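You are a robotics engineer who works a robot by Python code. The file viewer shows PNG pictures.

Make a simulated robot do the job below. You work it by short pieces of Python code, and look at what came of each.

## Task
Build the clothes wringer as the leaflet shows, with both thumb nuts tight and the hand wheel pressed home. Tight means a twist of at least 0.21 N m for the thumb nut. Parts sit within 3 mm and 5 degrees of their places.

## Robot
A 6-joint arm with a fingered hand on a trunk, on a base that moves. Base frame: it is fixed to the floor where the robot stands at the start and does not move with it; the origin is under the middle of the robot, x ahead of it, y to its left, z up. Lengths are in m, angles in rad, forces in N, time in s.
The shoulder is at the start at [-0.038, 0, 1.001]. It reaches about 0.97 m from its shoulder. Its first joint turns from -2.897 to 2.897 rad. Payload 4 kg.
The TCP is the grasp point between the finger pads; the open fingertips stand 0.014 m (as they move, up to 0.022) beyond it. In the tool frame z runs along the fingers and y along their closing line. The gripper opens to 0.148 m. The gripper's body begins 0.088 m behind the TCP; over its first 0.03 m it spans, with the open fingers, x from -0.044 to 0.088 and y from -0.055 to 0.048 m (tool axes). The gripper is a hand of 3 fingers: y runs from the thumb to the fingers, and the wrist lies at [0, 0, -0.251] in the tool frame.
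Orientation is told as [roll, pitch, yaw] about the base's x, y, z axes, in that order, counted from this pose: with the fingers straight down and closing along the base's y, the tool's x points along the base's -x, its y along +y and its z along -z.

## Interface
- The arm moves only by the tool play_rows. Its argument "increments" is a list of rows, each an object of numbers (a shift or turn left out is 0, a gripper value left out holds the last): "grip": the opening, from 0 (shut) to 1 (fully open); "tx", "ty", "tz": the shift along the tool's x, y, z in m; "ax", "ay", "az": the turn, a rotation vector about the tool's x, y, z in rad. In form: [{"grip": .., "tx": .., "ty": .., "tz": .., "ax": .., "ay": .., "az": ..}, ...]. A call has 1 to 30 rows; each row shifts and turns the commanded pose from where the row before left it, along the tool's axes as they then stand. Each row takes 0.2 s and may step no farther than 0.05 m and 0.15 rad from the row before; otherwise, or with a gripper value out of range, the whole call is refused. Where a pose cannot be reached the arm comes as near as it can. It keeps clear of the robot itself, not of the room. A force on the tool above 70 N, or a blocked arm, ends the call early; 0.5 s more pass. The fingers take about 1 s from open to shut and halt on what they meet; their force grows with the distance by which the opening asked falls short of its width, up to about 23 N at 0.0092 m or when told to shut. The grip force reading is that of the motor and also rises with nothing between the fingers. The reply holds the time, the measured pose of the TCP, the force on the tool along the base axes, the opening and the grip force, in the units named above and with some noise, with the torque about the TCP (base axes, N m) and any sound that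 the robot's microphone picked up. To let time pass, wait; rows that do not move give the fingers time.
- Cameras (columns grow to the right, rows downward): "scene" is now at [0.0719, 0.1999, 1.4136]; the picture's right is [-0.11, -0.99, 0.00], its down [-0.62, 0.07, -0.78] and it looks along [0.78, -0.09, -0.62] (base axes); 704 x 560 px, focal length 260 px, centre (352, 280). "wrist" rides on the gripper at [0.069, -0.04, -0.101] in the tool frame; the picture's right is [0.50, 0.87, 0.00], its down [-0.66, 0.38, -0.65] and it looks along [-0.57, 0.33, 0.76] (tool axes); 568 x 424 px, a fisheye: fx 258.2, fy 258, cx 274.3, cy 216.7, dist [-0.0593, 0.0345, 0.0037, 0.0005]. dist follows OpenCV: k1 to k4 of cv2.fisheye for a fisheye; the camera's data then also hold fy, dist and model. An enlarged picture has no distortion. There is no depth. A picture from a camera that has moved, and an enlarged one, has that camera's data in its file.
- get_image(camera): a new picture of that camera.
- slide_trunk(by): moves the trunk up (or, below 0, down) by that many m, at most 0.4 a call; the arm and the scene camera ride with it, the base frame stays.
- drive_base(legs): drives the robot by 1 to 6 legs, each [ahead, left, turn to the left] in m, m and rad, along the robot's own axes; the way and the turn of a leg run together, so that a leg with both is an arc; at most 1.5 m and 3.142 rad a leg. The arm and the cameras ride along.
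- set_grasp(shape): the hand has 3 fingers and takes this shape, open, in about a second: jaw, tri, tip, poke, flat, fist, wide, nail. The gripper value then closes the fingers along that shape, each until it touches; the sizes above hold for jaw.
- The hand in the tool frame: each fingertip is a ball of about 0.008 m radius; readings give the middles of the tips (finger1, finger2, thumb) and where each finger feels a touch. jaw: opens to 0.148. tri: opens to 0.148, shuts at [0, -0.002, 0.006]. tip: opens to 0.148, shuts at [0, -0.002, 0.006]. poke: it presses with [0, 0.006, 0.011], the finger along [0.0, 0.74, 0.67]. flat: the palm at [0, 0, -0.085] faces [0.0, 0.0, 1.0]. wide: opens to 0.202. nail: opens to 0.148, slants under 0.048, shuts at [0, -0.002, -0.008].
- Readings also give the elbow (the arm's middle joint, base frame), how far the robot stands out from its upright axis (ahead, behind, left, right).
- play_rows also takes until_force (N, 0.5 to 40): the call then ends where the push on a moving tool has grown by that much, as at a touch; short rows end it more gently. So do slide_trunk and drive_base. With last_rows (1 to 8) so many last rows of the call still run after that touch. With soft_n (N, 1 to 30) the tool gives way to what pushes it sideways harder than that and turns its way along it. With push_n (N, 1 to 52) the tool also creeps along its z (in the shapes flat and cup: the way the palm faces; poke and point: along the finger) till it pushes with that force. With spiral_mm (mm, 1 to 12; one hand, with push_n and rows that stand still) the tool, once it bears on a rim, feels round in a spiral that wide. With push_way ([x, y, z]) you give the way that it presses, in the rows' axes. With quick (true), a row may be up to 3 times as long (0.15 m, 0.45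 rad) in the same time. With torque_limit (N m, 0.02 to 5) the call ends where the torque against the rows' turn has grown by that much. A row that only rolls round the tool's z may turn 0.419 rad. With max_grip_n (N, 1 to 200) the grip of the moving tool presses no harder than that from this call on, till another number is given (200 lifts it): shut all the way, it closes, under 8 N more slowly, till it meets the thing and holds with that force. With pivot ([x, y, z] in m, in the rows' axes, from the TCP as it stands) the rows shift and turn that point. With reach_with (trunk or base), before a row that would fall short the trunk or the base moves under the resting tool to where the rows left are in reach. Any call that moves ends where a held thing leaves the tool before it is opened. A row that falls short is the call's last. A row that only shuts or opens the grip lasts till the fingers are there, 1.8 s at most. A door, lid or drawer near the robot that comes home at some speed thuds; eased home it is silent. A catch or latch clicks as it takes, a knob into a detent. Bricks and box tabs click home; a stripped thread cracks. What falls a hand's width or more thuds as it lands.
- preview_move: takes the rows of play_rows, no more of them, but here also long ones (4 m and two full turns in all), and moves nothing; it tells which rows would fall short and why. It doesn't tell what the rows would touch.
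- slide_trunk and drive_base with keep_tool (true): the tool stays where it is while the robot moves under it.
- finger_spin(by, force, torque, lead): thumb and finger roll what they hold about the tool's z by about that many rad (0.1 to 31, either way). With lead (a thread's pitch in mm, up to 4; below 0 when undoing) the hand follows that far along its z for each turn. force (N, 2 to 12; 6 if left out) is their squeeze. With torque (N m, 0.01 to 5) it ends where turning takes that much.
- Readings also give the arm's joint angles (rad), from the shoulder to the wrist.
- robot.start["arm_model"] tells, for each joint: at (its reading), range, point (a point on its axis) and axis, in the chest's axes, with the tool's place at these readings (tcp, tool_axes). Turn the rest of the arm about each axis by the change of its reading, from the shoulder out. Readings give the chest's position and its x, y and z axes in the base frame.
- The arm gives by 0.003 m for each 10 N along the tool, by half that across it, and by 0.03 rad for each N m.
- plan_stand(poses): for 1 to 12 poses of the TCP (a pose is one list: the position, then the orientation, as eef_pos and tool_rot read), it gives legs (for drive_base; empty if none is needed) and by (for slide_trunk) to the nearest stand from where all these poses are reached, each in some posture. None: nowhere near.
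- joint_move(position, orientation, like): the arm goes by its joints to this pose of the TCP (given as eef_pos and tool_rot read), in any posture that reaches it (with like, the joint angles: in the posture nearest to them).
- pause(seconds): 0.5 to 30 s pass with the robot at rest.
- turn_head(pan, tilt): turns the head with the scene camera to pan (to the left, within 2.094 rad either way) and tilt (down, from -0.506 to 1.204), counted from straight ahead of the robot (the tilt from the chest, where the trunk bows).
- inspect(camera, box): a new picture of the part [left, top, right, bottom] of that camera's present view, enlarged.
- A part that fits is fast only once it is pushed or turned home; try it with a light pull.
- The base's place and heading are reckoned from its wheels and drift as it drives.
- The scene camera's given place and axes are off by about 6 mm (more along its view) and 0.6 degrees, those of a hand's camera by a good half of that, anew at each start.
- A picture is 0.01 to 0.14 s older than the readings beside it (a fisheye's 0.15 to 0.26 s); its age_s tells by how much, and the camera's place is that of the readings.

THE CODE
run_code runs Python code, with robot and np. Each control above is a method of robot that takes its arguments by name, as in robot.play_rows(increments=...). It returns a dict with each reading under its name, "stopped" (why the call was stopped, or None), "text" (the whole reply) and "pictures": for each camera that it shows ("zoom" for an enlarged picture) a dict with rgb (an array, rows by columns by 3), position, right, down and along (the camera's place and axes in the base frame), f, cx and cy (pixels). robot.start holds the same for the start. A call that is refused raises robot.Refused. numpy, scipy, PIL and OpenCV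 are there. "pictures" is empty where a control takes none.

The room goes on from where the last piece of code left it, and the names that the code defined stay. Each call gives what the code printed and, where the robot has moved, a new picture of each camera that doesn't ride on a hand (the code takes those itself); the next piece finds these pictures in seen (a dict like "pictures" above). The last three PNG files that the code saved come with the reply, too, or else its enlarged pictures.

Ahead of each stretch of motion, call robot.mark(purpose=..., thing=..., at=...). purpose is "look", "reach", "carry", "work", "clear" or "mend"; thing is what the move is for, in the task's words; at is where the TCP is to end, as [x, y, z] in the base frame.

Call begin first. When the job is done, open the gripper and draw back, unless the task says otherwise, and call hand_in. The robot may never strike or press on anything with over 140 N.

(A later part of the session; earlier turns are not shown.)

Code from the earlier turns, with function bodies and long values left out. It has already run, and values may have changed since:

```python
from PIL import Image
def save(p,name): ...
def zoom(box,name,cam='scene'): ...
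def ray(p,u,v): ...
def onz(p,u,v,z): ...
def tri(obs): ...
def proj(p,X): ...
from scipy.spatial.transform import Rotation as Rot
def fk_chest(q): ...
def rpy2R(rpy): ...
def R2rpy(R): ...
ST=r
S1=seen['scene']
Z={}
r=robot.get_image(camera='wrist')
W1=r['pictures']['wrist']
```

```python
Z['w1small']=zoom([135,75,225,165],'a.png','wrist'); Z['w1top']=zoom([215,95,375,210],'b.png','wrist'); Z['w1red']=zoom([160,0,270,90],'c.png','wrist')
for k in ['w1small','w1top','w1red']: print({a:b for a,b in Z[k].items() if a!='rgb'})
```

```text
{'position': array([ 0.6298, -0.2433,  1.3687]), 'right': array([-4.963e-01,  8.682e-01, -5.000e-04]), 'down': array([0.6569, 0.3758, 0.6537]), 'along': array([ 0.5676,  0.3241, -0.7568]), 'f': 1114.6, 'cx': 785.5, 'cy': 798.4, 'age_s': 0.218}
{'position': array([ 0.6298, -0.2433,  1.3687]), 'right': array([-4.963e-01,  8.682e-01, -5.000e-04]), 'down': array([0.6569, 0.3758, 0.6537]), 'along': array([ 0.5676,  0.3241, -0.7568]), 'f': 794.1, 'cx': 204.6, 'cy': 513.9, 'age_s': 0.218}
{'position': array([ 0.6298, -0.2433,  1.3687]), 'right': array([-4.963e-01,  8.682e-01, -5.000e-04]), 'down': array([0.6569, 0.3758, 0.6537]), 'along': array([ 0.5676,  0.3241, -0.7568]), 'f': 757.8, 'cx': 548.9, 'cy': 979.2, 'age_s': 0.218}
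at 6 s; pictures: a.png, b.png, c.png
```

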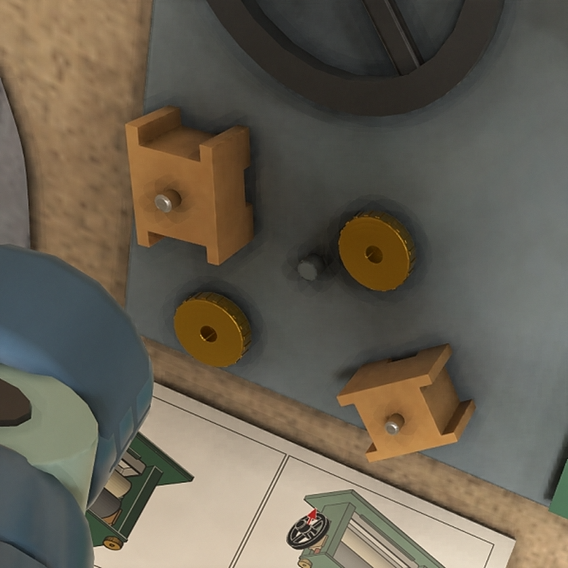

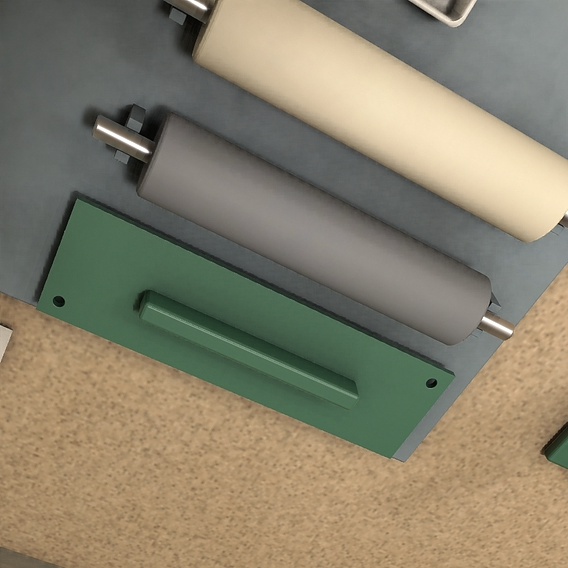

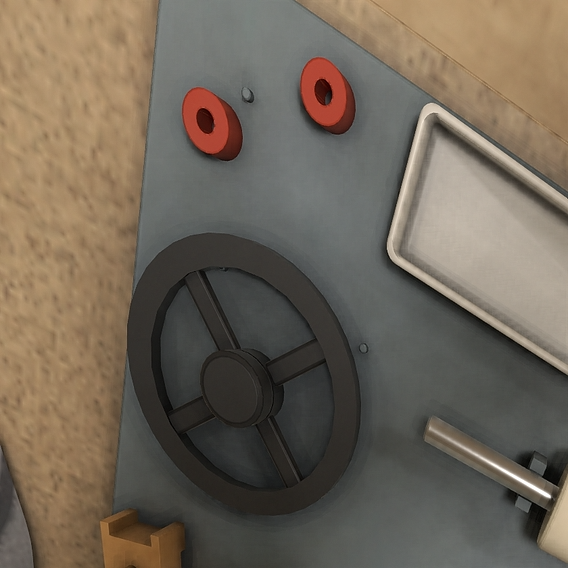

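```python
from scipy.optimize import least_squares
CAL={'scene':np.zeros(6),'wrist':np.zeros(6)}
def kind(p): return p.get('kind') or ('scene' if p['rgb'].shape[1]==704 else 'wrist')
def cal(p,c=None):
    c=CAL[kind(p)] if c is None else c
    B=np.stack([p['right'],p['down'],p['along']],1); u,_,vt=np.linalg.svd(B); B=u@vt
    q=dict(p); q['position']=np.array(p['position'])+B@c[:3]; B2=B@Rot.from_rotvec(c[3:]).as_matrix()
    q['right'],q['down'],q['along']=B2.T; return q
OBS=[]
def add(pic,**kw):
    for k,v in kw.items(): OBS.append((k,pic,float(v[0]),float(v[1])))
add(Z['small'],pin2=(399,157),pin1=(158,132),nutA=(246,244),nutB=(276,121),knob=(466,363))
add(Z['w1small'],pin2=(163,202),pin1=(393,426),nutA=(374,254),nutB=(208,334))
add(Z['tray'],red2=(665,134),red1=(629,218))
add(Z['w1red'],red2=(205,121),red1=(324,92),knob=(231,388))
add(Z['roll'],hR=(417,85),hL=(73,261),tBL=(19,179),tFL=(59,283),tBR=(426,68),tFR=(484,161))
add(Z['w1top'],hR=(59,301),hL=(431,383),tBL=(392,457),tFL=(455,374),tBR=(37,309),tFR=(77,198))
LM={}
def ba(verbose=True):
    names=sorted({o[0] for o in OBS if sum(x[0]==o[0] for x in OBS)>1})
    X0=[tri([(cal(p),u,v) for n,p,u,v in OBS if n==k])[0] for k in names]
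    ob=[o for o in OBS if o[0] in names]; idx={k:i for i,k in enumerate(names)}
    pics={}
    for o in ob: pics.setdefault(id(o[1]),(o[1],[]))[1].append(o)
    poses={}
    for pid,(p,_) in pics.items(): poses.setdefault((kind(p),)+tuple(np.round(p['position'],3)),len(poses))
    pk={pid:poses[(kind(p),)+tuple(np.round(p['position'],3))] for pid,(p,_) in pics.items()}
    nP=len(poses)
    def f(x,det=False):
        cs={'scene':x[:6],'wrist':x[6:12]}; D=x[12:12+6*nP].reshape(-1,6); X=x[12+6*nP:].reshape(-1,3); res=[];dd=[]
        for pid,(p,os_) in pics.items():
            q=cal(p,cs[kind(p)]+D[pk[pid]]); uv=proj(q,X[[idx[o[0]] for o in os_]])-np.array([o[2:] for o in os_]); res.append(uv.ravel()/1.0)
            if det: dd+= [(o[0],kind(p),pk[pid],e.round(1)) for o,e in zip(os_,uv)]
        if det: return dd
        res+= [x[:3]/np.array([.004,.004,.007]),x[3:6]/.007,x[6:9]/.0025,x[9:12]/.004,(D/np.array([.0004]*3+[.001]*3)).ravel()]
        return np.concatenate(res)
    s=least_squares(f,np.concatenate([CAL['scene'],CAL['wrist'],np.zeros(6*nP),np.ravel(X0)]),x_scale=0.001)
    CAL['scene']=s.x[:6];CAL['wrist']=s.x[6:12]
    cov=np.linalg.inv(s.jac.T@s.jac); sd=np.sqrt(np.diag(cov))
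    for k in names: LM[k]=s.x[12+6*nP:].reshape(-1,3)[idx[k]]
    if verbose:
        print('cost',s.cost,'n',len(ob)); print('scene',(CAL['scene']*1000).round(1),(sd[:6]*1000).round(1)); print('wrist',(CAL['wrist']*1000).round(1),(sd[6:12]*1000).round(1))
        for k in names: print(k,LM[k].round(4),(sd[12+6*nP:].reshape(-1,3)[idx[k]]*1000).round(1))
        print('big',[d for d in f(s.x,True) if np.abs(d[3]).max()>2])
        print('pose dev',{k:(s.x[12+6*i:18+6*i]*1000).round(1).tolist() for k,i in poses.items()}.values())
ba()
```

```text
cost 4.585146927449782 n 26
scene [-1.1  0.9  7.6  1.5 -5.2  3.3] [3.7 3.3 4.8 5.  5.3 3.8]
wrist [-0.2  0.3 -1.1  1.5  0.5 -0.4] [2.5 2.3 2.4 3.7 3.9 3.5]
hL [0.8068 0.0422 0.8833] [4.4 3.9 7.7]
hR [ 0.88   -0.2105  0.8838] [5.2 3.2 7.8]
knob [ 0.7265 -0.3671  0.9017] [3.5 4.2 7.4]
nutA [ 0.8245 -0.3258  0.88  ] [4.6 4.  8. ]
nutB [ 0.8911 -0.3782  0.8798] [5.7 4.7 8.6]
pin1 [ 0.8754 -0.2943  0.9104] [5.1 3.6 7.5]
pin2 [ 0.8337 -0.3942  0.91  ] [4.8 4.7 7.8]
red1 [ 0.6114 -0.3635  0.8834] [3.  4.1 7.3]
red2 [ 0.6448 -0.4049  0.884 ] [3.1 4.6 7.6]
tBL [0.8717 0.0585 0.8852] [5.2 4.2 7.8]
tBR [ 0.8912 -0.221   0.8855] [5.3 3.2 7.8]
tFL [0.7944 0.0538 0.8814] [4.2 4.1 7.7]
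tFR [ 0.8139 -0.2272  0.8812] [4.3 3.2 7.6]
big []
pose dev dict_values([[-0.0, 0.0, 0.0, 0.0, -0.1, 0.1], [-0.0, 0.0, -0.0, 0.1, 0.0, -0.0]])
at 6 s; pictures: none, as the robot has not moved
```

```python
def oz(p,u,v,z): return onz(cal(p),u,v,z)
def T(*obs): return tri([(cal(p),u,v) for p,u,v in obs])
print('tray FR',T((Z['tray'],578,270),(Z['w1red'],429,104)),'BR',T((Z['tray'],509,172),(Z['w1red'],389,256)))
print('axle end',T((Z['axle'],503,255),(Z['waxle'],135,131)), 'upper',T((Z['small'],133,365),(Z['waxle'],168,468)))
print('peg',T((Z['tray'],443,121),(Z['w1red'],364,349)),T((Z['tray'],650,186),(Z['w1red'],247,93)))
for u,v in [(48,316),(102,431),(582,270),(510,170)]: print(oz(Z['tray'],u,v,0.887).round(4))
for u,v in [(131,461),(85,342),(661,292),(535,207)]: print('axle',oz(Z['roll'],u,v,0.893).round(4))
for u,v in [(178,398),(206,484),(540,287),(570,367),(128,285),(155,365),(480,184),(502,258)]: print('edge',oz(Z['roll'],u,v,0.893).round(4))
for u,v in [(462,239),(472,373)]: print('rail',oz(Z['f1'],u,v,0.876).round(4))
for u,v in [(358,302),(385,419)]: print('rail',oz(Z['f2'],u,v,0.876).round(4))
for u,v in [(359,431),(406,416),(398,246)]: print('foot',oz(Z['f1'],u,v,0.872).round(4))
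for u,v in [(451,418),(493,405)]: print('foot',oz(Z['f2'],u,v,0.872).round(4))
for z in (1.04,1.045,1.05):
    print(z,[oz(Z['f1'],u,v,z).round(4)[:2] for u,v in [(66,291),(132,273),(135,205),(76,139),(139,122),(141,62),(79,77)]])
    print(z,[oz(Z['f2'],u,v,z).round(4)[:2] for u,v in [(370,240),(422,225),(408,171),(356,185),(340,117),(390,103),(377,54),(326,68)]])
```

```text
tray FR (array([ 0.59309181, -0.3227731 ,  0.88850832]), [0.0, 0.0]) BR (array([ 0.64424872, -0.32006293,  0.88902008]), [0.0005, 0.0005])
axle end (array([ 0.69353812, -0.27778745,  0.89431275]), [0.0006, 0.0006]) upper (array([ 0.76719579, -0.23420016,  0.89330251]), [0.0, 0.0])
peg (array([ 0.68337462, -0.32114743,  0.86959986]), [0.0003, 0.0003]) (array([ 0.62780417, -0.39619533,  0.86837282]), [0.0002, 0.0002])
[ 0.6323 -0.0917  0.887 ]
[ 0.5791 -0.0926  0.887 ]
[ 0.593  -0.3257  0.887 ]
[ 0.6453 -0.323   0.887 ]
axle [0.6707 0.0482 0.893 ]
axle [0.7465 0.052  0.893 ]
axle [ 0.6936 -0.2764  0.893 ]
axle [ 0.7666 -0.234   0.893 ]
edge [0.6998 0.0125 0.893 ]
edge [0.6481 0.014  0.893 ]
edge [ 0.7144 -0.211   0.893 ]
edge [ 0.6626 -0.2032  0.893 ]
edge [0.7763 0.0177 0.893 ]
edge [0.7225 0.0184 0.893 ]
edge [ 0.7907 -0.2096  0.893 ]
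edge [ 0.7382 -0.1988  0.893 ]
rail [0.757  0.4286 0.876 ]
rail [0.6943 0.4244 0.876 ]
rail [0.7696 0.2512 0.876 ]
rail [0.7068 0.247  0.876 ]
foot [0.6828 0.4714 0.872 ]
foot [0.6843 0.4527 0.872 ]
foot [0.763  0.4577 0.872 ]
foot [0.7013 0.218  0.872 ]
foot [0.7027 0.1981 0.872 ]
1.04 [array([0.6841, 0.4745]), array([0.6851, 0.4551]), array([0.7094, 0.4568]), array([0.7394, 0.4784]), array([0.7407, 0.4588]), array([0.7647, 0.4607]), array([0.7639, 0.4804])]
1.04 [array([0.703 , 0.2185]), array([0.7044, 0.1996]), array([0.7283, 0.2011]), array([0.7272, 0.2203]), array([0.7586, 0.2223]), array([0.7601, 0.2032]), array([0.7842, 0.2048]), array([0.7826, 0.2247])]
1.045 [array([0.6813, 0.4709]), array([0.6823, 0.4517]), array([0.7063, 0.4534]), array([0.7359, 0.4747]), array([0.7372, 0.4554]), array([0.7609, 0.4572]), array([0.7602, 0.4767])]
1.045 [array([0.7   , 0.2178]), array([0.7013, 0.1991]), array([0.725 , 0.2006]), array([0.7239, 0.2196]), array([0.7549, 0.2216]), array([0.7564, 0.2027]), array([0.7802, 0.2043]), array([0.7787, 0.224 ])]
1.05 [array([0.6785, 0.4672]), array([0.6795, 0.4483]), array([0.7032, 0.4499]), array([0.7325, 0.471 ]), array([0.7338, 0.4519]), array([0.7572, 0.4537]), array([0.7565, 0.473 ])]
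1.05 [array([0.697 , 0.2171]), array([0.6983, 0.1986]), array([0.7217, 0.2001]), array([0.7206, 0.2189]), array([0.7512, 0.2208]), array([0.7527, 0.2022]), array([0.7763, 0.2038]), array([0.7747, 0.2232])]
at 6 s; pictures: none, as the robot has not moved
```

```python
from scipy.spatial.transform import Slerp
LAST=ST
def pose(r=None):
    r=r or LAST; return np.array(r['eef_pos'],float),rpy2R(r['tool_rot'])
def Ry(yaw): return rpy2R([0,0,yaw])
GR=[1.0]
def mkrows(wps,step=0.04,astep=0.13,blend=0.04,start=None,ease=True):
    p0,Rr=start or pose(); P=[p0];Rs=[Rr];G=[GR[0]]
    for w in wps:
        P.append(np.array(w[0],float) if w[0] is not None else P[-1]); Rs.append(w[1] if len(w)>1 and w[1] is not None else Rs[-1]); G.append(w[2] if len(w)>2 and w[2] is not None else G[-1])
    P=np.array(P);n=len(P)
    L=np.array([max(np.linalg.norm(P[i+1]-P[i])/step,np.linalg.norm(Rot.from_matrix(Rs[i].T@Rs[i+1]).as_rotvec())/astep,1e-3) for i in range(n-1)])
    s=np.concatenate([[0],np.cumsum(L)]); sl=Slerp(s,Rot.from_matrix(np.array(Rs)))
    def at(t):
        p=np.array([np.interp(t,s,P[:,k]) for k in range(3)])
        for i in range(1,n-1):
            d0=np.linalg.norm(P[i]-P[i-1]);d1=np.linalg.norm(P[i+1]-P[i])
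            if d0<1e-6 or d1<1e-6: continue
            b0=min(blend/d0,.45)*L[i-1];b1=min(blend/d1,.45)*L[i]
            if s[i]-b0<t<s[i]+b1 and blend>0:
                u=(t-(s[i]-b0))/(b0+b1); A=P[i]+(P[i-1]-P[i])*b0/L[i-1]; B=P[i]+(P[i+1]-P[i])*b1/L[i]
                p=(1-u)**2*A+2*u*(1-u)*P[i]+u*u*B
        return p,sl(min(max(t,0),s[-1])).as_matrix(),float(np.interp(t,s,G))
    tot=s[-1]
    if ease and tot>1.5:
        N=int(np.ceil(tot+1.2)); w=np.ones(N); w[0]=.5; w[-1]=.3
        if N>3: w[-2]=.75
        if tot/w.sum()>1.1: N+=1; w=np.insert(w,1,1.)
    else: N=max(1,int(np.ceil(tot-1e-6))); w=np.ones(N)
    ts=np.cumsum(w)/w.sum()*tot; rows=[];pp,RR=p0,Rr
    for t in ts:
        p,R,g=at(t); d=RR.T@(p-pp); a=Rot.from_matrix(RR.T@R).as_rotvec()
        row=dict(zip(['tx','ty','tz','ax','ay','az'],[round(float(x),6) for x in list(d)+list(a)]))
        if max(G)-min(G)>1e-6: row['grip']=round(min(1,max(0,g)),4)
        rows.append(row); pp,RR=p,R
    return rows,(P[-1],Rs[-1],G[-1])
def show(r,full=False):
    print('t',r['time'],'pos',r['eef_pos'],'rot',r['tool_rot'],'F',r['contact_force'],'M',r['moment'],'open',r['opening'],'gf',r['grasp_force'],'STOP' if r['stopped'] else '',r['stopped'] or '')
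    std=('time:','eef_pos','tool_rot','contact_force','moment','opening','grasp_force','shape','elbow','trunk travel','robot x','stands out','chest ','head pan')
    for l in r['text'].split('\n'):
        if full or not l.startswith(std): print('   ',l)
def play(rows,quiet=False,**kw):
    global LAST
    for i in range(0,len(rows),30):
        r=robot.play_rows(increments=rows[i:i+30],**kw); LAST=r
        for x in rows[i:i+30]:
            if 'grip' in x: GR[0]=x['grip']
        if r['stopped']: break
    if not quiet: show(r)
    return r
def go(wps,step=0.04,astep=0.13,blend=0.04,start=None,hold=0,**kw):
    rows,end=mkrows(wps,step,astep,blend,start); r=play(rows+[{}]*hold if hold else rows,**kw)
    p,R=pose(r); print('   err mm',((p-end[0])*1000).round(1),'rot mrad',(Rot.from_matrix(R@end[1].T).as_rotvec()*1000).round(1)); return r
def prev(wps,start=None):
    rows,_=mkrows(wps,0.15,0.4,0,start,False); print(robot.preview_move(increments=rows)['text'])
def wpic(name='w.png'):
    p=robot.get_image(camera='wrist')['pictures']['wrist']
    if name: Image.fromarray(p['rgb']).resize((1136,848),Image.LANCZOS).save(name)
    return p
def g_of_r(r): return 2*(r-0.008)/0.148
th=0.058; YW=-np.pi/6
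trayC=np.array([0.6124,-0.2082]); ex=np.array([np.cos(th),np.sin(th)]); ey=np.array([-np.sin(th),np.cos(th)])
pg=trayC-0.0118*ex-0.014*ey; print(pg)
wp=[([pg[0],pg[1],0.97],Ry(YW+th),g_of_r(0.058))]
prev(wp+[([pg[0],pg[1],0.883],)]+[([pg[0],pg[1],1.1],),([0.72,0.32,1.1],),([0.72,0.32,0.89],)])
```

```text
[ 0.60143139 -0.22286047]
would fall short: row 5, 6 (row 5: the arm would meet the robot's body; short by 0.08 m and 0.0 rad; another posture of the arm reaches the last pose; with reach_with the robot looks for a place from which the rows are in reach)
fingertips at the last pose, as now bent (base frame): [[0.674, 0.388, 0.884], [0.801, 0.325, 0.884], [0.682, 0.246, 0.884]]
at 6 s; pictures: scene
```

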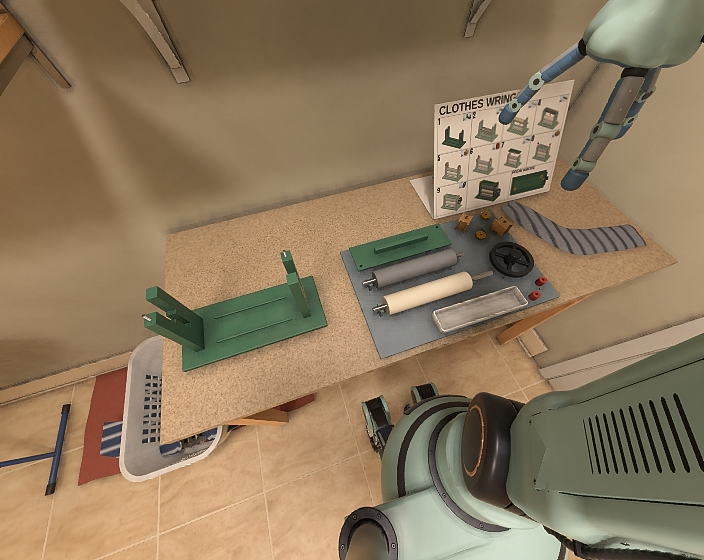

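```python
def prev(wps,start=None,pr=True):
    pp,RR=pose(); rows=[]
    for w in wps:
        p=np.array(w[0],float); R=w[1] if len(w)>1 and w[1] is not None else RR
        d=RR.T@(p-pp); a=Rot.from_matrix(RR.T@R).as_rotvec()
        rows.append(dict(zip(['tx','ty','tz','ax','ay','az'],[round(float(x),6) for x in list(d)+list(a)]))); pp,RR=p,R
    t=robot.preview_move(increments=rows)['text']
    if pr: print(t.split('\n')[0])
    return t
Rg=Ry(YW+th)
prev([([pg[0],pg[1],0.97],Rg),([pg[0],pg[1],0.883],)])
prev([([pg[0],pg[1],0.97],Rg),([pg[0],pg[1],0.883],),([pg[0],pg[1],1.1],),([0.66,0.0,1.1],),([0.70,0.16,1.1],),([0.72,0.32,1.1],),([0.72,0.32,0.89],)])
prev([([pg[0],pg[1],0.97],Rg),([pg[0],pg[1],0.883],),([pg[0],pg[1],1.0],),([0.72,0.0,1.1],),([0.75,0.16,1.1],),([0.72,0.32,1.1],),([0.72,0.32,0.89],)])
for y in (0.0,0.1,0.2,0.3,0.35,0.4,0.47):
    for z in (1.0,1.1,1.15):
        print(y,z,end=' ');prev([([0.8,0,z],Rg),([0.8,y,z],),([0.71,y,z],)])
```

```text
every row is in reach
would fall short: row 3, 4, 5, 6, 7 (row 3: the arm would meet the robot's body; short by 0.05 m and 0.0 rad; another posture of the arm reaches the last pose; with reach_with the robot looks for a place from which the rows are in reach)
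every row is in reach
0.0 1.0 every row is in reach
0.0 1.1 every row is in reach
0.0 1.15 every row is in reach
0.1 1.0 every row is in reach
0.1 1.1 every row is in reach
0.1 1.15 every row is in reach
0.2 1.0 every row is in reach
0.2 1.1 every row is in reach
0.2 1.15 every row is in reach
0.3 1.0 every row is in reach
0.3 1.1 every row is in reach
0.3 1.15 every row is in reach
0.35 1.0 every row is in reach
0.35 1.1 every row is in reach
0.35 1.15 every row is in reach
0.4 1.0 every row is in reach
0.4 1.1 every row is in reach
0.4 1.15 every row is in reach
0.47 1.0 every row is in reach
0.47 1.1 every row is in reach
0.47 1.15 would fall short: row 2 (row 2: the arm is stretched; short by 0.01 m and 0.0 rad; another posture of the arm reaches the last pose; with reach_with the robot looks for a place from which the rows are in reach)
at 6 s; pictures: scene
```

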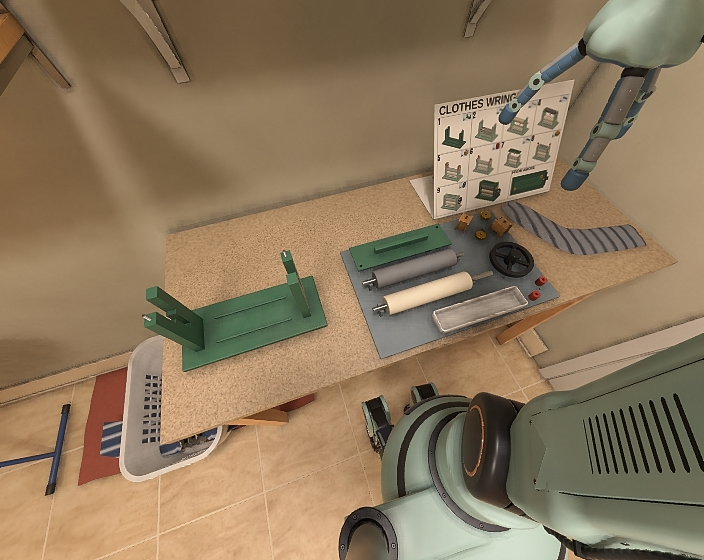

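```python
robot.mark(purpose='reach',thing='drip tray',at=[float(pg[0]),float(pg[1]),0.883])
prev([([0.67,-0.21,1.12],Rg),([pg[0],pg[1],0.97],)])
r=go([([0.665,-0.21,1.10],Ry(0.7*(YW+th)),0.8),([pg[0],pg[1],0.96],Rg,g_of_r(0.058))],blend=0.08)
W2=wpic()
```

```text
every row is in reach
t 8.3 pos [0.6007, -0.2237, 0.9587] rot [0.0, 0.002, -0.464] F [-0.7, 0.3, -0.4] M [0.02, 0.0, 0.01] open 0.0962 gf 0.1  
    fingertips: [[0.0448, 0.0259, 0.0055], [-0.0448, 0.026, 0.006], [-0.0003, -0.0567, 0.0053]]
    joint angles: [0.719, -0.035, 0.0, 2.433, 0.171, 0.639, -1.962]
    joints allow a turn about the tool's z of: [4.887, -1.047]
   err mm [-0.7 -0.8 -1.3] rot mrad [0.9 1.8 1.6]
at 8 s; pictures: scene, w.png
```

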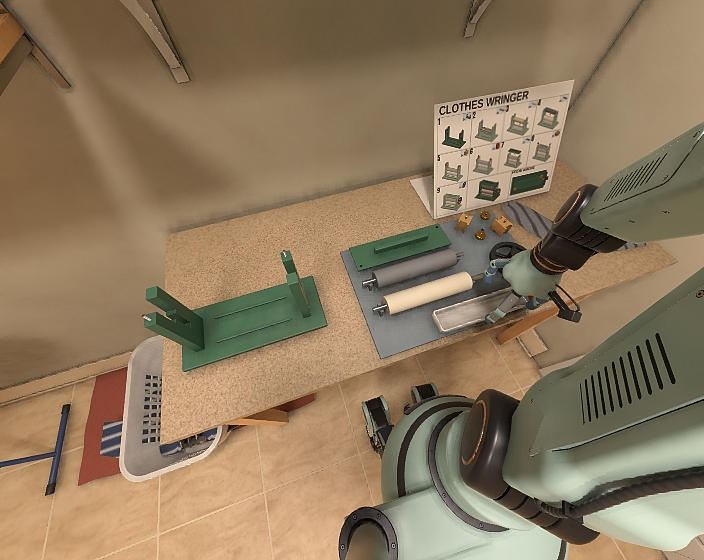

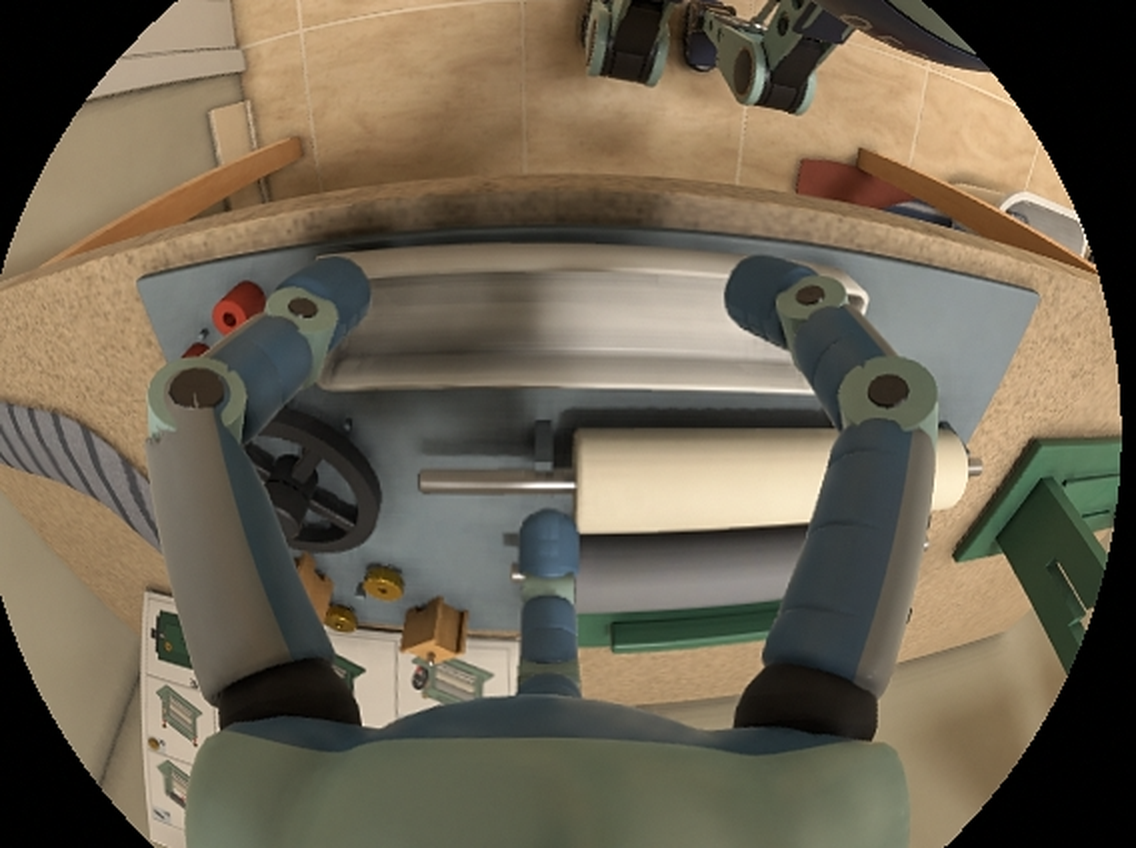

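```python
import time
time.sleep(0.5)
r=robot.get_image(camera='wrist'); print(r['text']); print({a:b for a,b in r['pictures']['wrist'].items() if a!='rgb'})
Z['w2a']=zoom([150,250,260,345],'a.png','wrist'); Z['w2b']=zoom([160,185,300,275],'b.png','wrist'); Z['w2c']=zoom([462,190,562,310],'c.png','wrist')
```

```text
taken
{'position': array([ 0.5202, -0.2289,  1.0605]), 'right': array([-0.0593,  0.9982,  0.003 ]), 'down': array([0.7569, 0.0429, 0.652 ]), 'along': array([ 0.6508,  0.041 , -0.7582]), 'f': 258.2, 'cx': 274.3, 'cy': 216.7, 'fy': 258.0, 'dist': array([-0.0593,  0.0345,  0.0037,  0.0005]), 'model': 'fisheye', 'age_s': 0.21}
at 8 s; pictures: a.png, b.png, c.png
```

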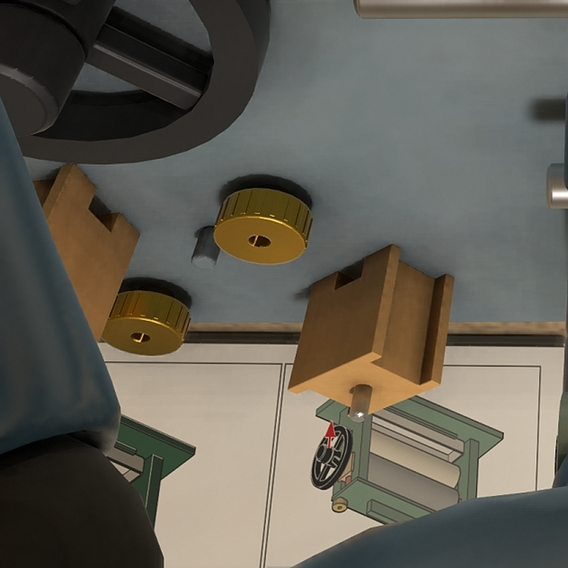

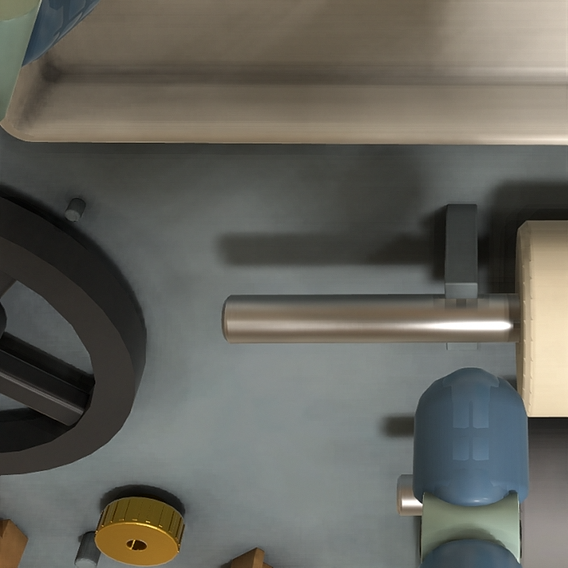

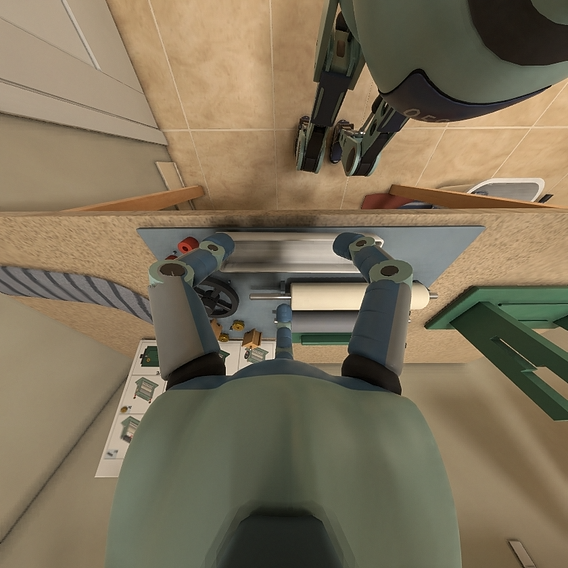

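```python
add(Z['w2a'],nutA=(259,241),nutB=(141,337),pin1=(359,413))
add(Z['w2b'],peg1=(72,214)); add(Z['tray'],peg1=(443,121)); add(Z['w1red'],peg1=(364,349))
Z['w2c']=zoom([465,210,530,290],'a.png','wrist'); Z['w2d']=zoom([62,125,135,190],'b.png','wrist'); Z['w2e']=zoom([190,95,370,275],'c.png','wrist')
ba()
```

```text
cost 5.853462495504384 n 32
scene [ 0.1 -0.5  8.2 -0.1 -5.3  2.5] [3.  2.7 2.9 4.  4.1 3.4]
wrist [ 0.3 -0.1 -1.1  1.   0.1 -0.7] [2.2 2.1 2.2 2.7 3.5 3.1]
hL [0.8058 0.0414 0.885 ] [2.6 2.3 3.4]
hR [ 0.879  -0.2103  0.8853] [2.7 2.8 3.2]
knob [ 0.726  -0.3663  0.9035] [2.4 3.  2.9]
nutA [ 0.8236 -0.3252  0.8817] [2.5 2.9 2.8]
nutB [ 0.8904 -0.3776  0.8809] [2.8 3.2 2.9]
peg1 [ 0.683  -0.3208  0.8715] [2.3 3.  2.9]
pin1 [ 0.8744 -0.2938  0.9118] [2.5 2.8 2.8]
pin2 [ 0.8329 -0.3935  0.9114] [2.6 3.1 3. ]
red1 [ 0.6113 -0.3627  0.8856] [2.2 3.  3. ]
red2 [ 0.6446 -0.4039  0.8861] [2.3 3.1 3. ]
tBL [0.8705 0.0577 0.8868] [2.8 2.4 3.5]
tBR [ 0.8901 -0.2208  0.887 ] [2.7 2.9 3.2]
tFL [0.7935 0.053  0.883 ] [2.5 2.3 3.5]
tFR [ 0.813  -0.2269  0.8829] [2.5 2.8 3.2]
big []
pose dev dict_values([[0.0, -0.0, 0.0, -0.0, -0.1, 0.1], [-0.0, 0.0, -0.0, 0.2, 0.2, -0.3], [0.0, -0.0, 0.0, -0.1, -0.2, 0.3]])
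at 8 s; pictures: a.png, b.png, c.png
```

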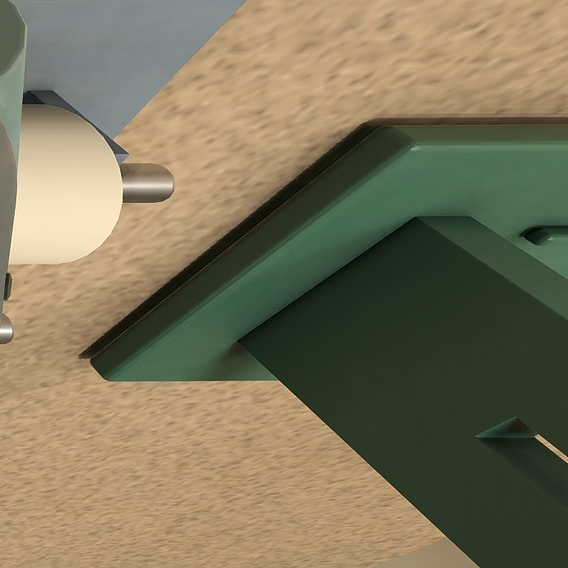

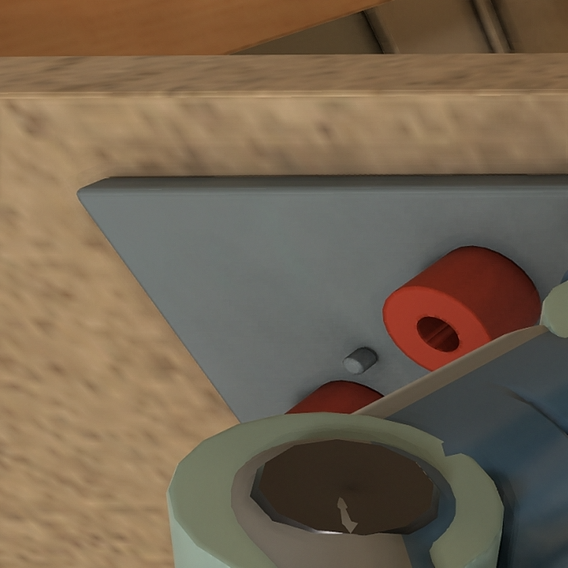

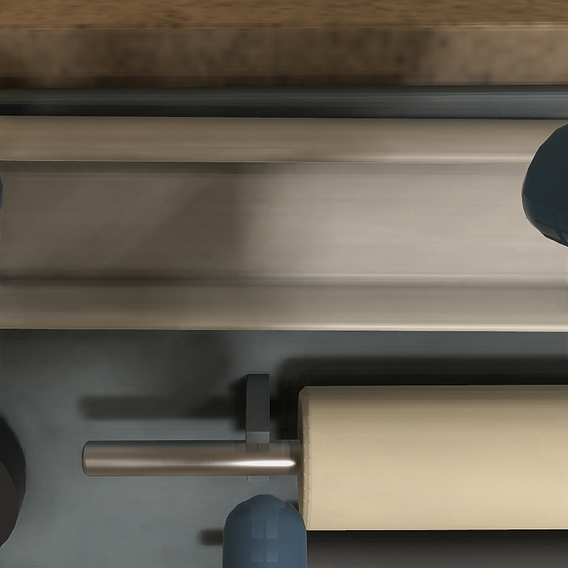

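```python
add(Z['w2d'],red1=(437,334),peg2=(354,363)); add(Z['tray'],peg2=(650,186)); add(Z['w1red'],peg2=(247,93))
add(Z['w2c'],footRo=(416,217),footRi=(470,217)); add(Z['f2'],footRo=(493,405),footRi=(451,418))
ba()
print('tray FR',T((Z['tray'],578,270),(Z['w1red'],429,104)),'BR',T((Z['tray'],509,172),(Z['w1red'],389,256)))
print('axle end',T((Z['axle'],503,255),(Z['waxle'],135,131),(Z['w2b'],225,319)))
for z in (0.8905,):
  for u,v in [(10,329),(560,330.5),(10,162),(500,163)]: print(oz(Z['w2e'],u,v,z).round(4))
for u,v in [(10,116),(500,118)]: print('bottom',oz(Z['w2e'],u,v,0.867).round(4))
Z['trayL']=zoom([428,295,478,340],'a.png'); Z['hand']=zoom([470,235,590,335],'b.png')
r=play([{}])
```

```text
cost 9.710923464316942 n 40
scene [-0.6 -2.8  9.6 -2.4 -4.5  4.1] [2.9 2.5 2.8 3.2 4.  3.3]
wrist [ 1.1 -1.  -1.5 -1.6  1.5 -1.8] [2.  2.1 2.2 2.4 3.3 3. ]
footRi [0.7017 0.2163 0.875 ] [2.2 2.1 3. ]
footRo [0.7028 0.1965 0.8752] [2.2 2.1 3. ]
hL [0.8046 0.0417 0.8875] [2.2 2.1 3.2]
hR [ 0.8778 -0.209   0.8868] [2.3 2.4 3.2]
knob [ 0.7255 -0.3649  0.9043] [2.1 2.5 2.8]
nutA [ 0.8229 -0.3237  0.8826] [2.2 2.4 2.8]
nutB [ 0.8893 -0.3757  0.882 ] [2.4 2.6 2.9]
peg1 [ 0.6828 -0.3197  0.8718] [2.  2.3 2.7]
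peg2 [ 0.6275 -0.3939  0.8712] [2.1 2.6 2.7]
pin1 [ 0.8734 -0.2923  0.9128] [2.2 2.4 2.8]
pin2 [ 0.8322 -0.3919  0.9122] [2.3 2.6 2.9]
red1 [ 0.6112 -0.3613  0.8868] [2.  2.5 2.7]
red2 [ 0.6444 -0.4024  0.8869] [2.1 2.5 2.9]
tBL [0.8689 0.0579 0.8895] [2.4 2.2 3.3]
tBR [ 0.8889 -0.2195  0.8885] [2.3 2.4 3.2]
tFL [0.7924 0.0532 0.8856] [2.2 2.1 3.2]
tFR [ 0.8122 -0.2257  0.8842] [2.1 2.3 3.1]
big []
pose dev dict_values([[-0.0, -0.0, 0.0, -0.0, -0.1, 0.1], [-0.0, -0.0, -0.1, 0.3, 0.2, 0.2], [0.0, -0.0, 0.0, -0.4, -0.2, -0.3]])
tray FR (array([ 0.59318286, -0.32097432,  0.89153726]), [0.0002, 0.0002]) BR (array([ 0.64395101, -0.31822812,  0.89197667]), [0.0004, 0.0004])
axle end (array([ 0.69294896, -0.27661369,  0.89675286]), [0.0002, 0.0006, 0.0005])
[ 0.6452 -0.2951  0.8905]
[ 0.636  -0.1316  0.8905]
[ 0.5935 -0.2862  0.8905]
[ 0.5863 -0.164   0.8905]
bottom [ 0.5908 -0.292   0.867 ]
bottom [ 0.5832 -0.1587  0.867 ]
t 8.7 pos [0.6009, -0.2237, 0.9591] rot [0.0, 0.002, -0.464] F [1.3, -0.2, -0.6] M [0.01, 0.01, -0.02] open 0.0986 gf 0.1  
    mean force: [-0.32, -0.47, -0.29]
    fingertips: [[0.0487, 0.0282, 0.0057], [-0.049, 0.0284, 0.0067], [-0.0002, -0.0583, 0.0058]]
    joint angles: [0.719, -0.035, 0.0, 2.431, 0.169, 0.639, -1.96]
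    joints allow a turn about the tool's z of: [4.887, -1.047]
at 9 s; pictures: scene, a.png, b.png
```

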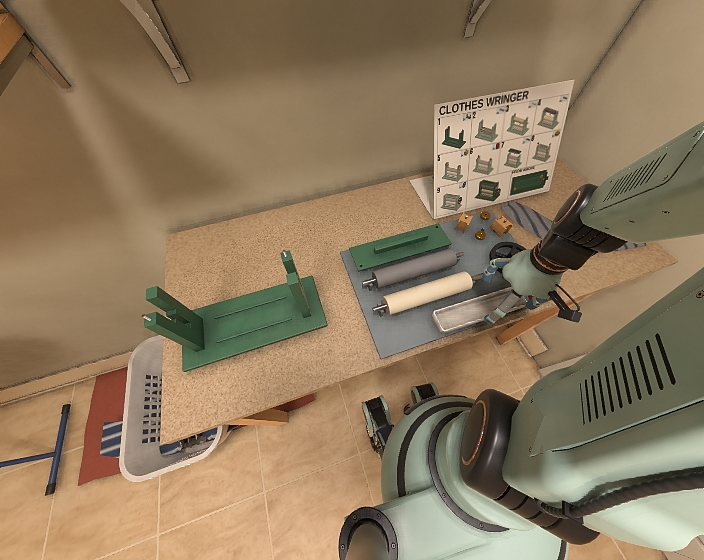

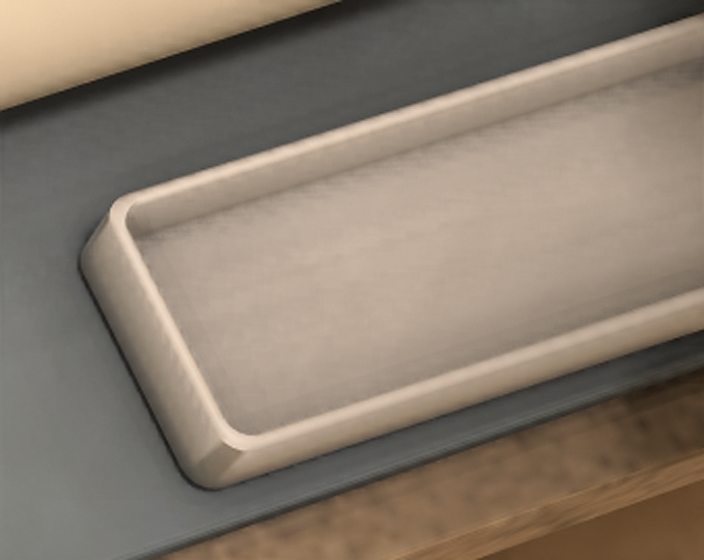

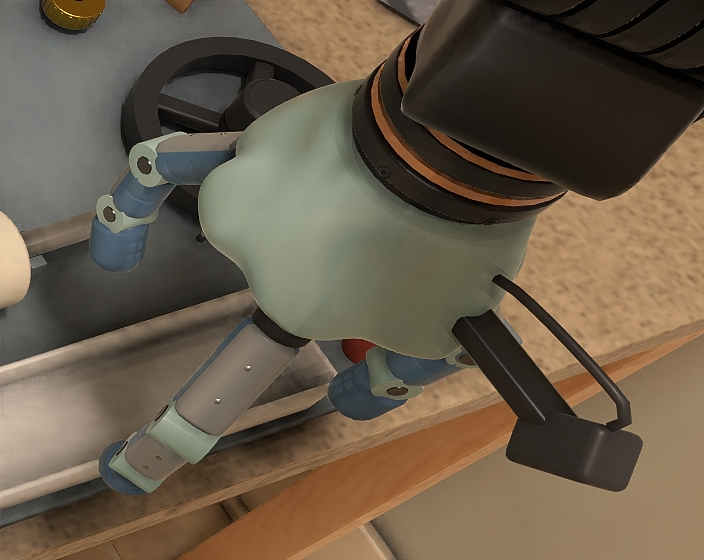

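```python
E=[oz(Z['trayL'],u,v,0.8915) for u,v in [(113,222),(217,430)]]; F_=[oz(Z['tray'],u,v,0.8915) for u,v in [(519,180),(578,261)]]
print(np.round(E,4),np.round(F_,4))
r=go([([0.6020,-0.2225,0.887],Rg)],step=0.025,until_force=None) if False else go([([0.6020,-0.2225,0.887],Rg)],step=0.025)
r=play([{'grip':0.35}],max_grip_n=12)
r=play([{},{}])
```

```text
[[ 0.6283 -0.0899  0.8915]
 [ 0.5848 -0.0918  0.8915]] [[ 0.639  -0.3208  0.8915]
 [ 0.5971 -0.3234  0.8915]]
t 10.1 pos [0.601, -0.2228, 0.8861] rot [0.001, -0.003, -0.464] F [0.2, 0.2, 0.6] M [0.01, 0.02, 0.02] open 0.0993 gf 0.0  
    fingertips: [[0.0498, 0.0291, 0.0058], [-0.05, 0.029, 0.0059], [-0.0002, -0.0583, 0.0058]]
    joint angles: [0.689, 0.162, 0.0, 2.491, 0.274, 0.379, -2.051]
    joints allow a turn about the tool's z of: [5.061, -0.873]
   err mm [-1.  -0.3 -0.9] rot mrad [-0.5 -3.1  1.6]
t 11.6 pos [0.601, -0.2228, 0.8861] rot [0.0, -0.004, -0.466] F [0.3, -0.3, -0.3] M [0.04, -0.02, 0.04] open 0.0624 gf 12.1  
    mean force: [0.25, 0.31, -0.08]
    fingertips: [[0.0314, 0.0132, 0.0032], [-0.0393, 0.0231, 0.0065], [0.0, -0.0362, 0.0046]]
    touch: [[0.0263, 0.0171, 0.0054], [-0.0351, 0.0209, 0.0058], [-0.0052, -0.0334, 0.0045]]
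    joint angles: [0.689, 0.162, 0.0, 2.491, 0.274, 0.379, -2.051]
    joints allow a turn about the tool's z of: [5.061, -0.873]
t 12.2 pos [0.6011, -0.2228, 0.8862] rot [0.0, -0.004, -0.466] F [-0.2, -0.4, 0.0] M [0.01, 0.01, 0.02] open 0.0621 gf 12.3  
    mean force: [0.23, 0.1, 0.42]
    fingertips: [[0.03, 0.0149, 0.004], [-0.0395, 0.0233, 0.0057], [0.0, -0.0362, 0.0046]]
    touch: [[0.0251, 0.018, 0.0046], [-0.0362, 0.0206, 0.0064], [-0.0048, -0.0325, 0.0053]]
    joint angles: [0.689, 0.162, 0.0, 2.491, 0.274, 0.379, -2.051]
    joints allow a turn about the tool's z of: [5.061, -0.873]
at 12 s; pictures: scene
```

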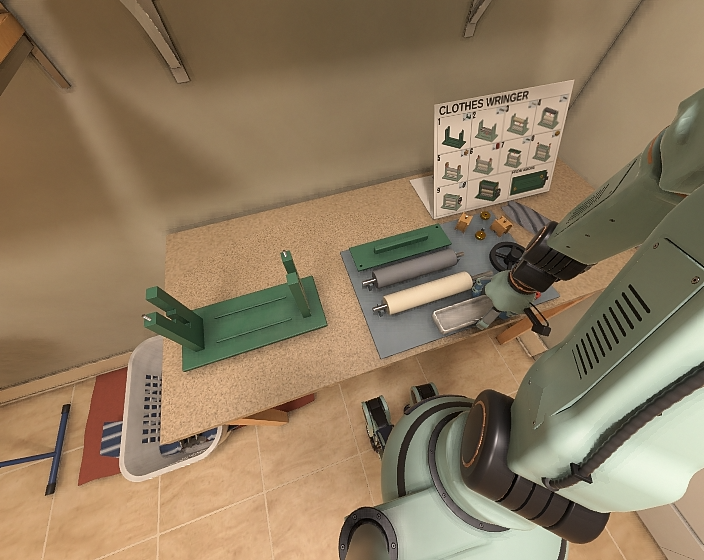

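```python
thF=0.072
robot.mark(purpose='carry',thing='drip tray',at=[0.7197,0.3204,0.895])
RF=Ry(YW+thF)
wp=[([0.603,-0.2228,0.95],Rg),([0.70,-0.08,1.085],),([0.725,0.08,1.108],),([0.7197,0.3204,1.105],RF)]
prev(wp)
r=go(wp,blend=0.06,step=0.042)
time.sleep(0.5)
W3=wpic()
```

```text
every row is in reach
t 16.3 pos [0.7209, 0.3211, 1.1054] rot [-0.004, -0.002, -0.45] F [-0.1, 0.7, -1.0] M [-0.06, -0.01, 0.05] open 0.0619 gf 12.3  
    fingertips: [[0.027, 0.0142, 0.0037], [-0.0417, 0.0215, 0.0063], [0.0002, -0.0339, 0.0038]]
    touch: [[0.0228, 0.0172, 0.0037], [-0.0373, 0.0197, 0.0059], [-0.005, -0.0312, 0.0045]]
    joint angles: [-0.857, 0.246, 0.0, 1.56, -0.127, 1.237, -0.232]
    joints allow a turn about the tool's z of: [3.142, -2.618]
   err mm [1.2 0.7 0.4] rot mrad [-4.5 -0.1  1.6]
at 16 s; pictures: scene, w.png
```

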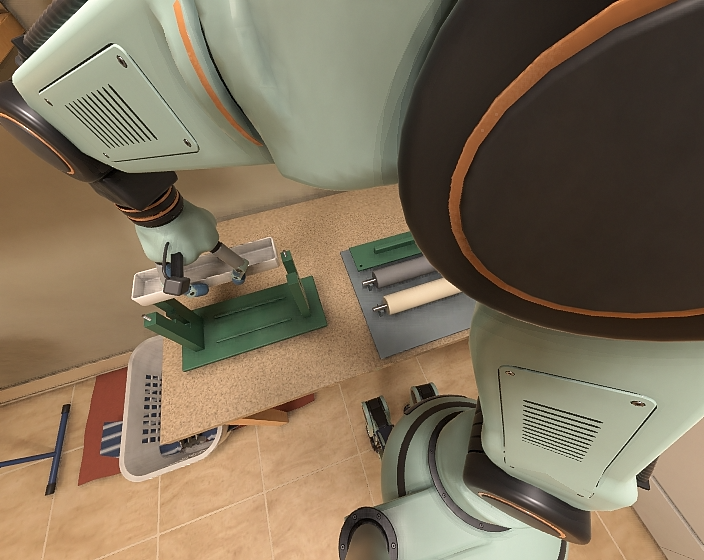

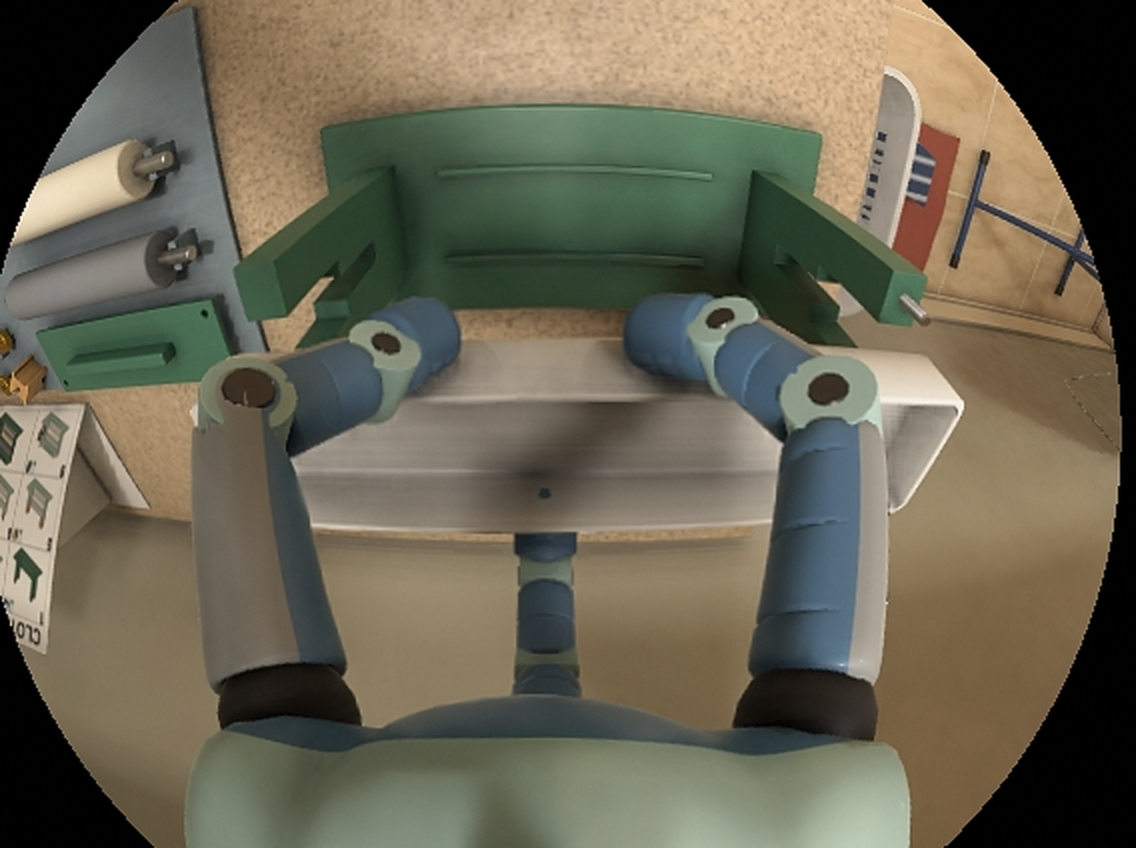

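```python
Z['w3a']=zoom([110,55,235,180],'a.png','wrist'); Z['w3b']=zoom([345,55,475,180],'b.png','wrist'); Z['w3c']=zoom([425,165,495,265],'c.png','wrist')
print({a:b for a,b in Z['w3c'].items() if a!='rgb'})
```

```text
{'position': array([0.6413, 0.316 , 1.2066]), 'right': array([-0.0746,  0.9972, -0.0044]), 'down': array([0.7549, 0.0593, 0.6532]), 'along': array([ 0.6516,  0.0453, -0.7572]), 'f': 1025.3, 'cx': -689.1, 'cy': 294.0, 'age_s': 0.227}
at 16 s; pictures: a.png, b.png, c.png
```

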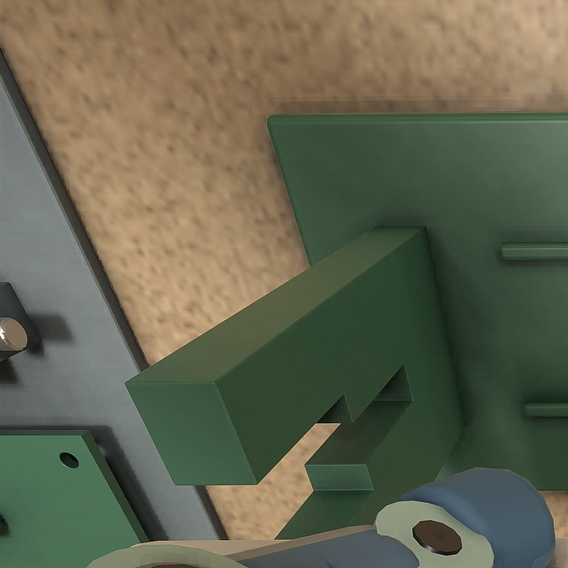

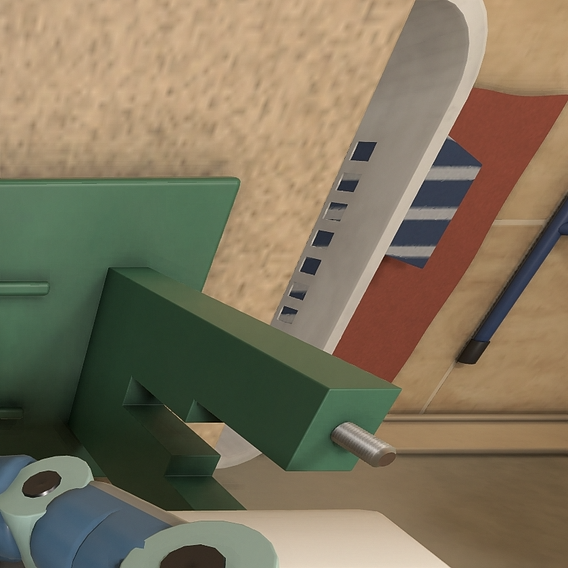

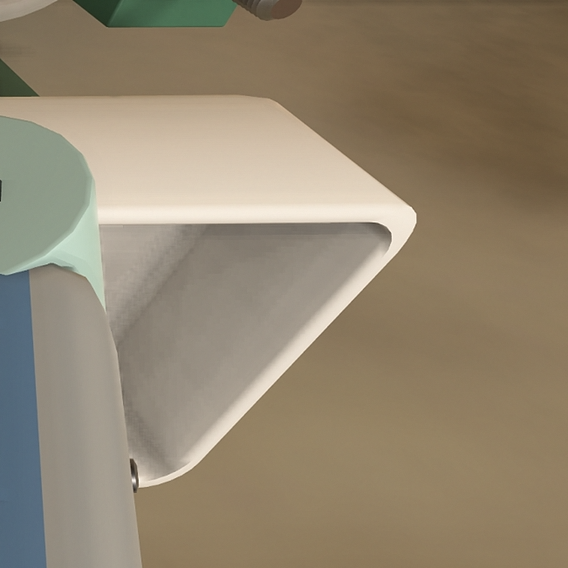

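```python
Z['s3a']=zoom([122,262,212,358],'a.png'); Z['s3b']=zoom([235,228,325,323],'b.png')
print({a:b for a,b in Z['s3a'].items() if a!='rgb'})
```

```text
{'position': array([0.4384, 0.1583, 1.4801]), 'right': array([-0.252 , -0.9677,  0.    ]), 'down': array([-0.8402,  0.2188, -0.4962]), 'along': array([ 0.4802, -0.125 , -0.8682]), 'f': 1516.0, 'cx': 1431.2, 'cy': 105.0, 'age_s': 0.021}
at 16 s; pictures: a.png, b.png
```

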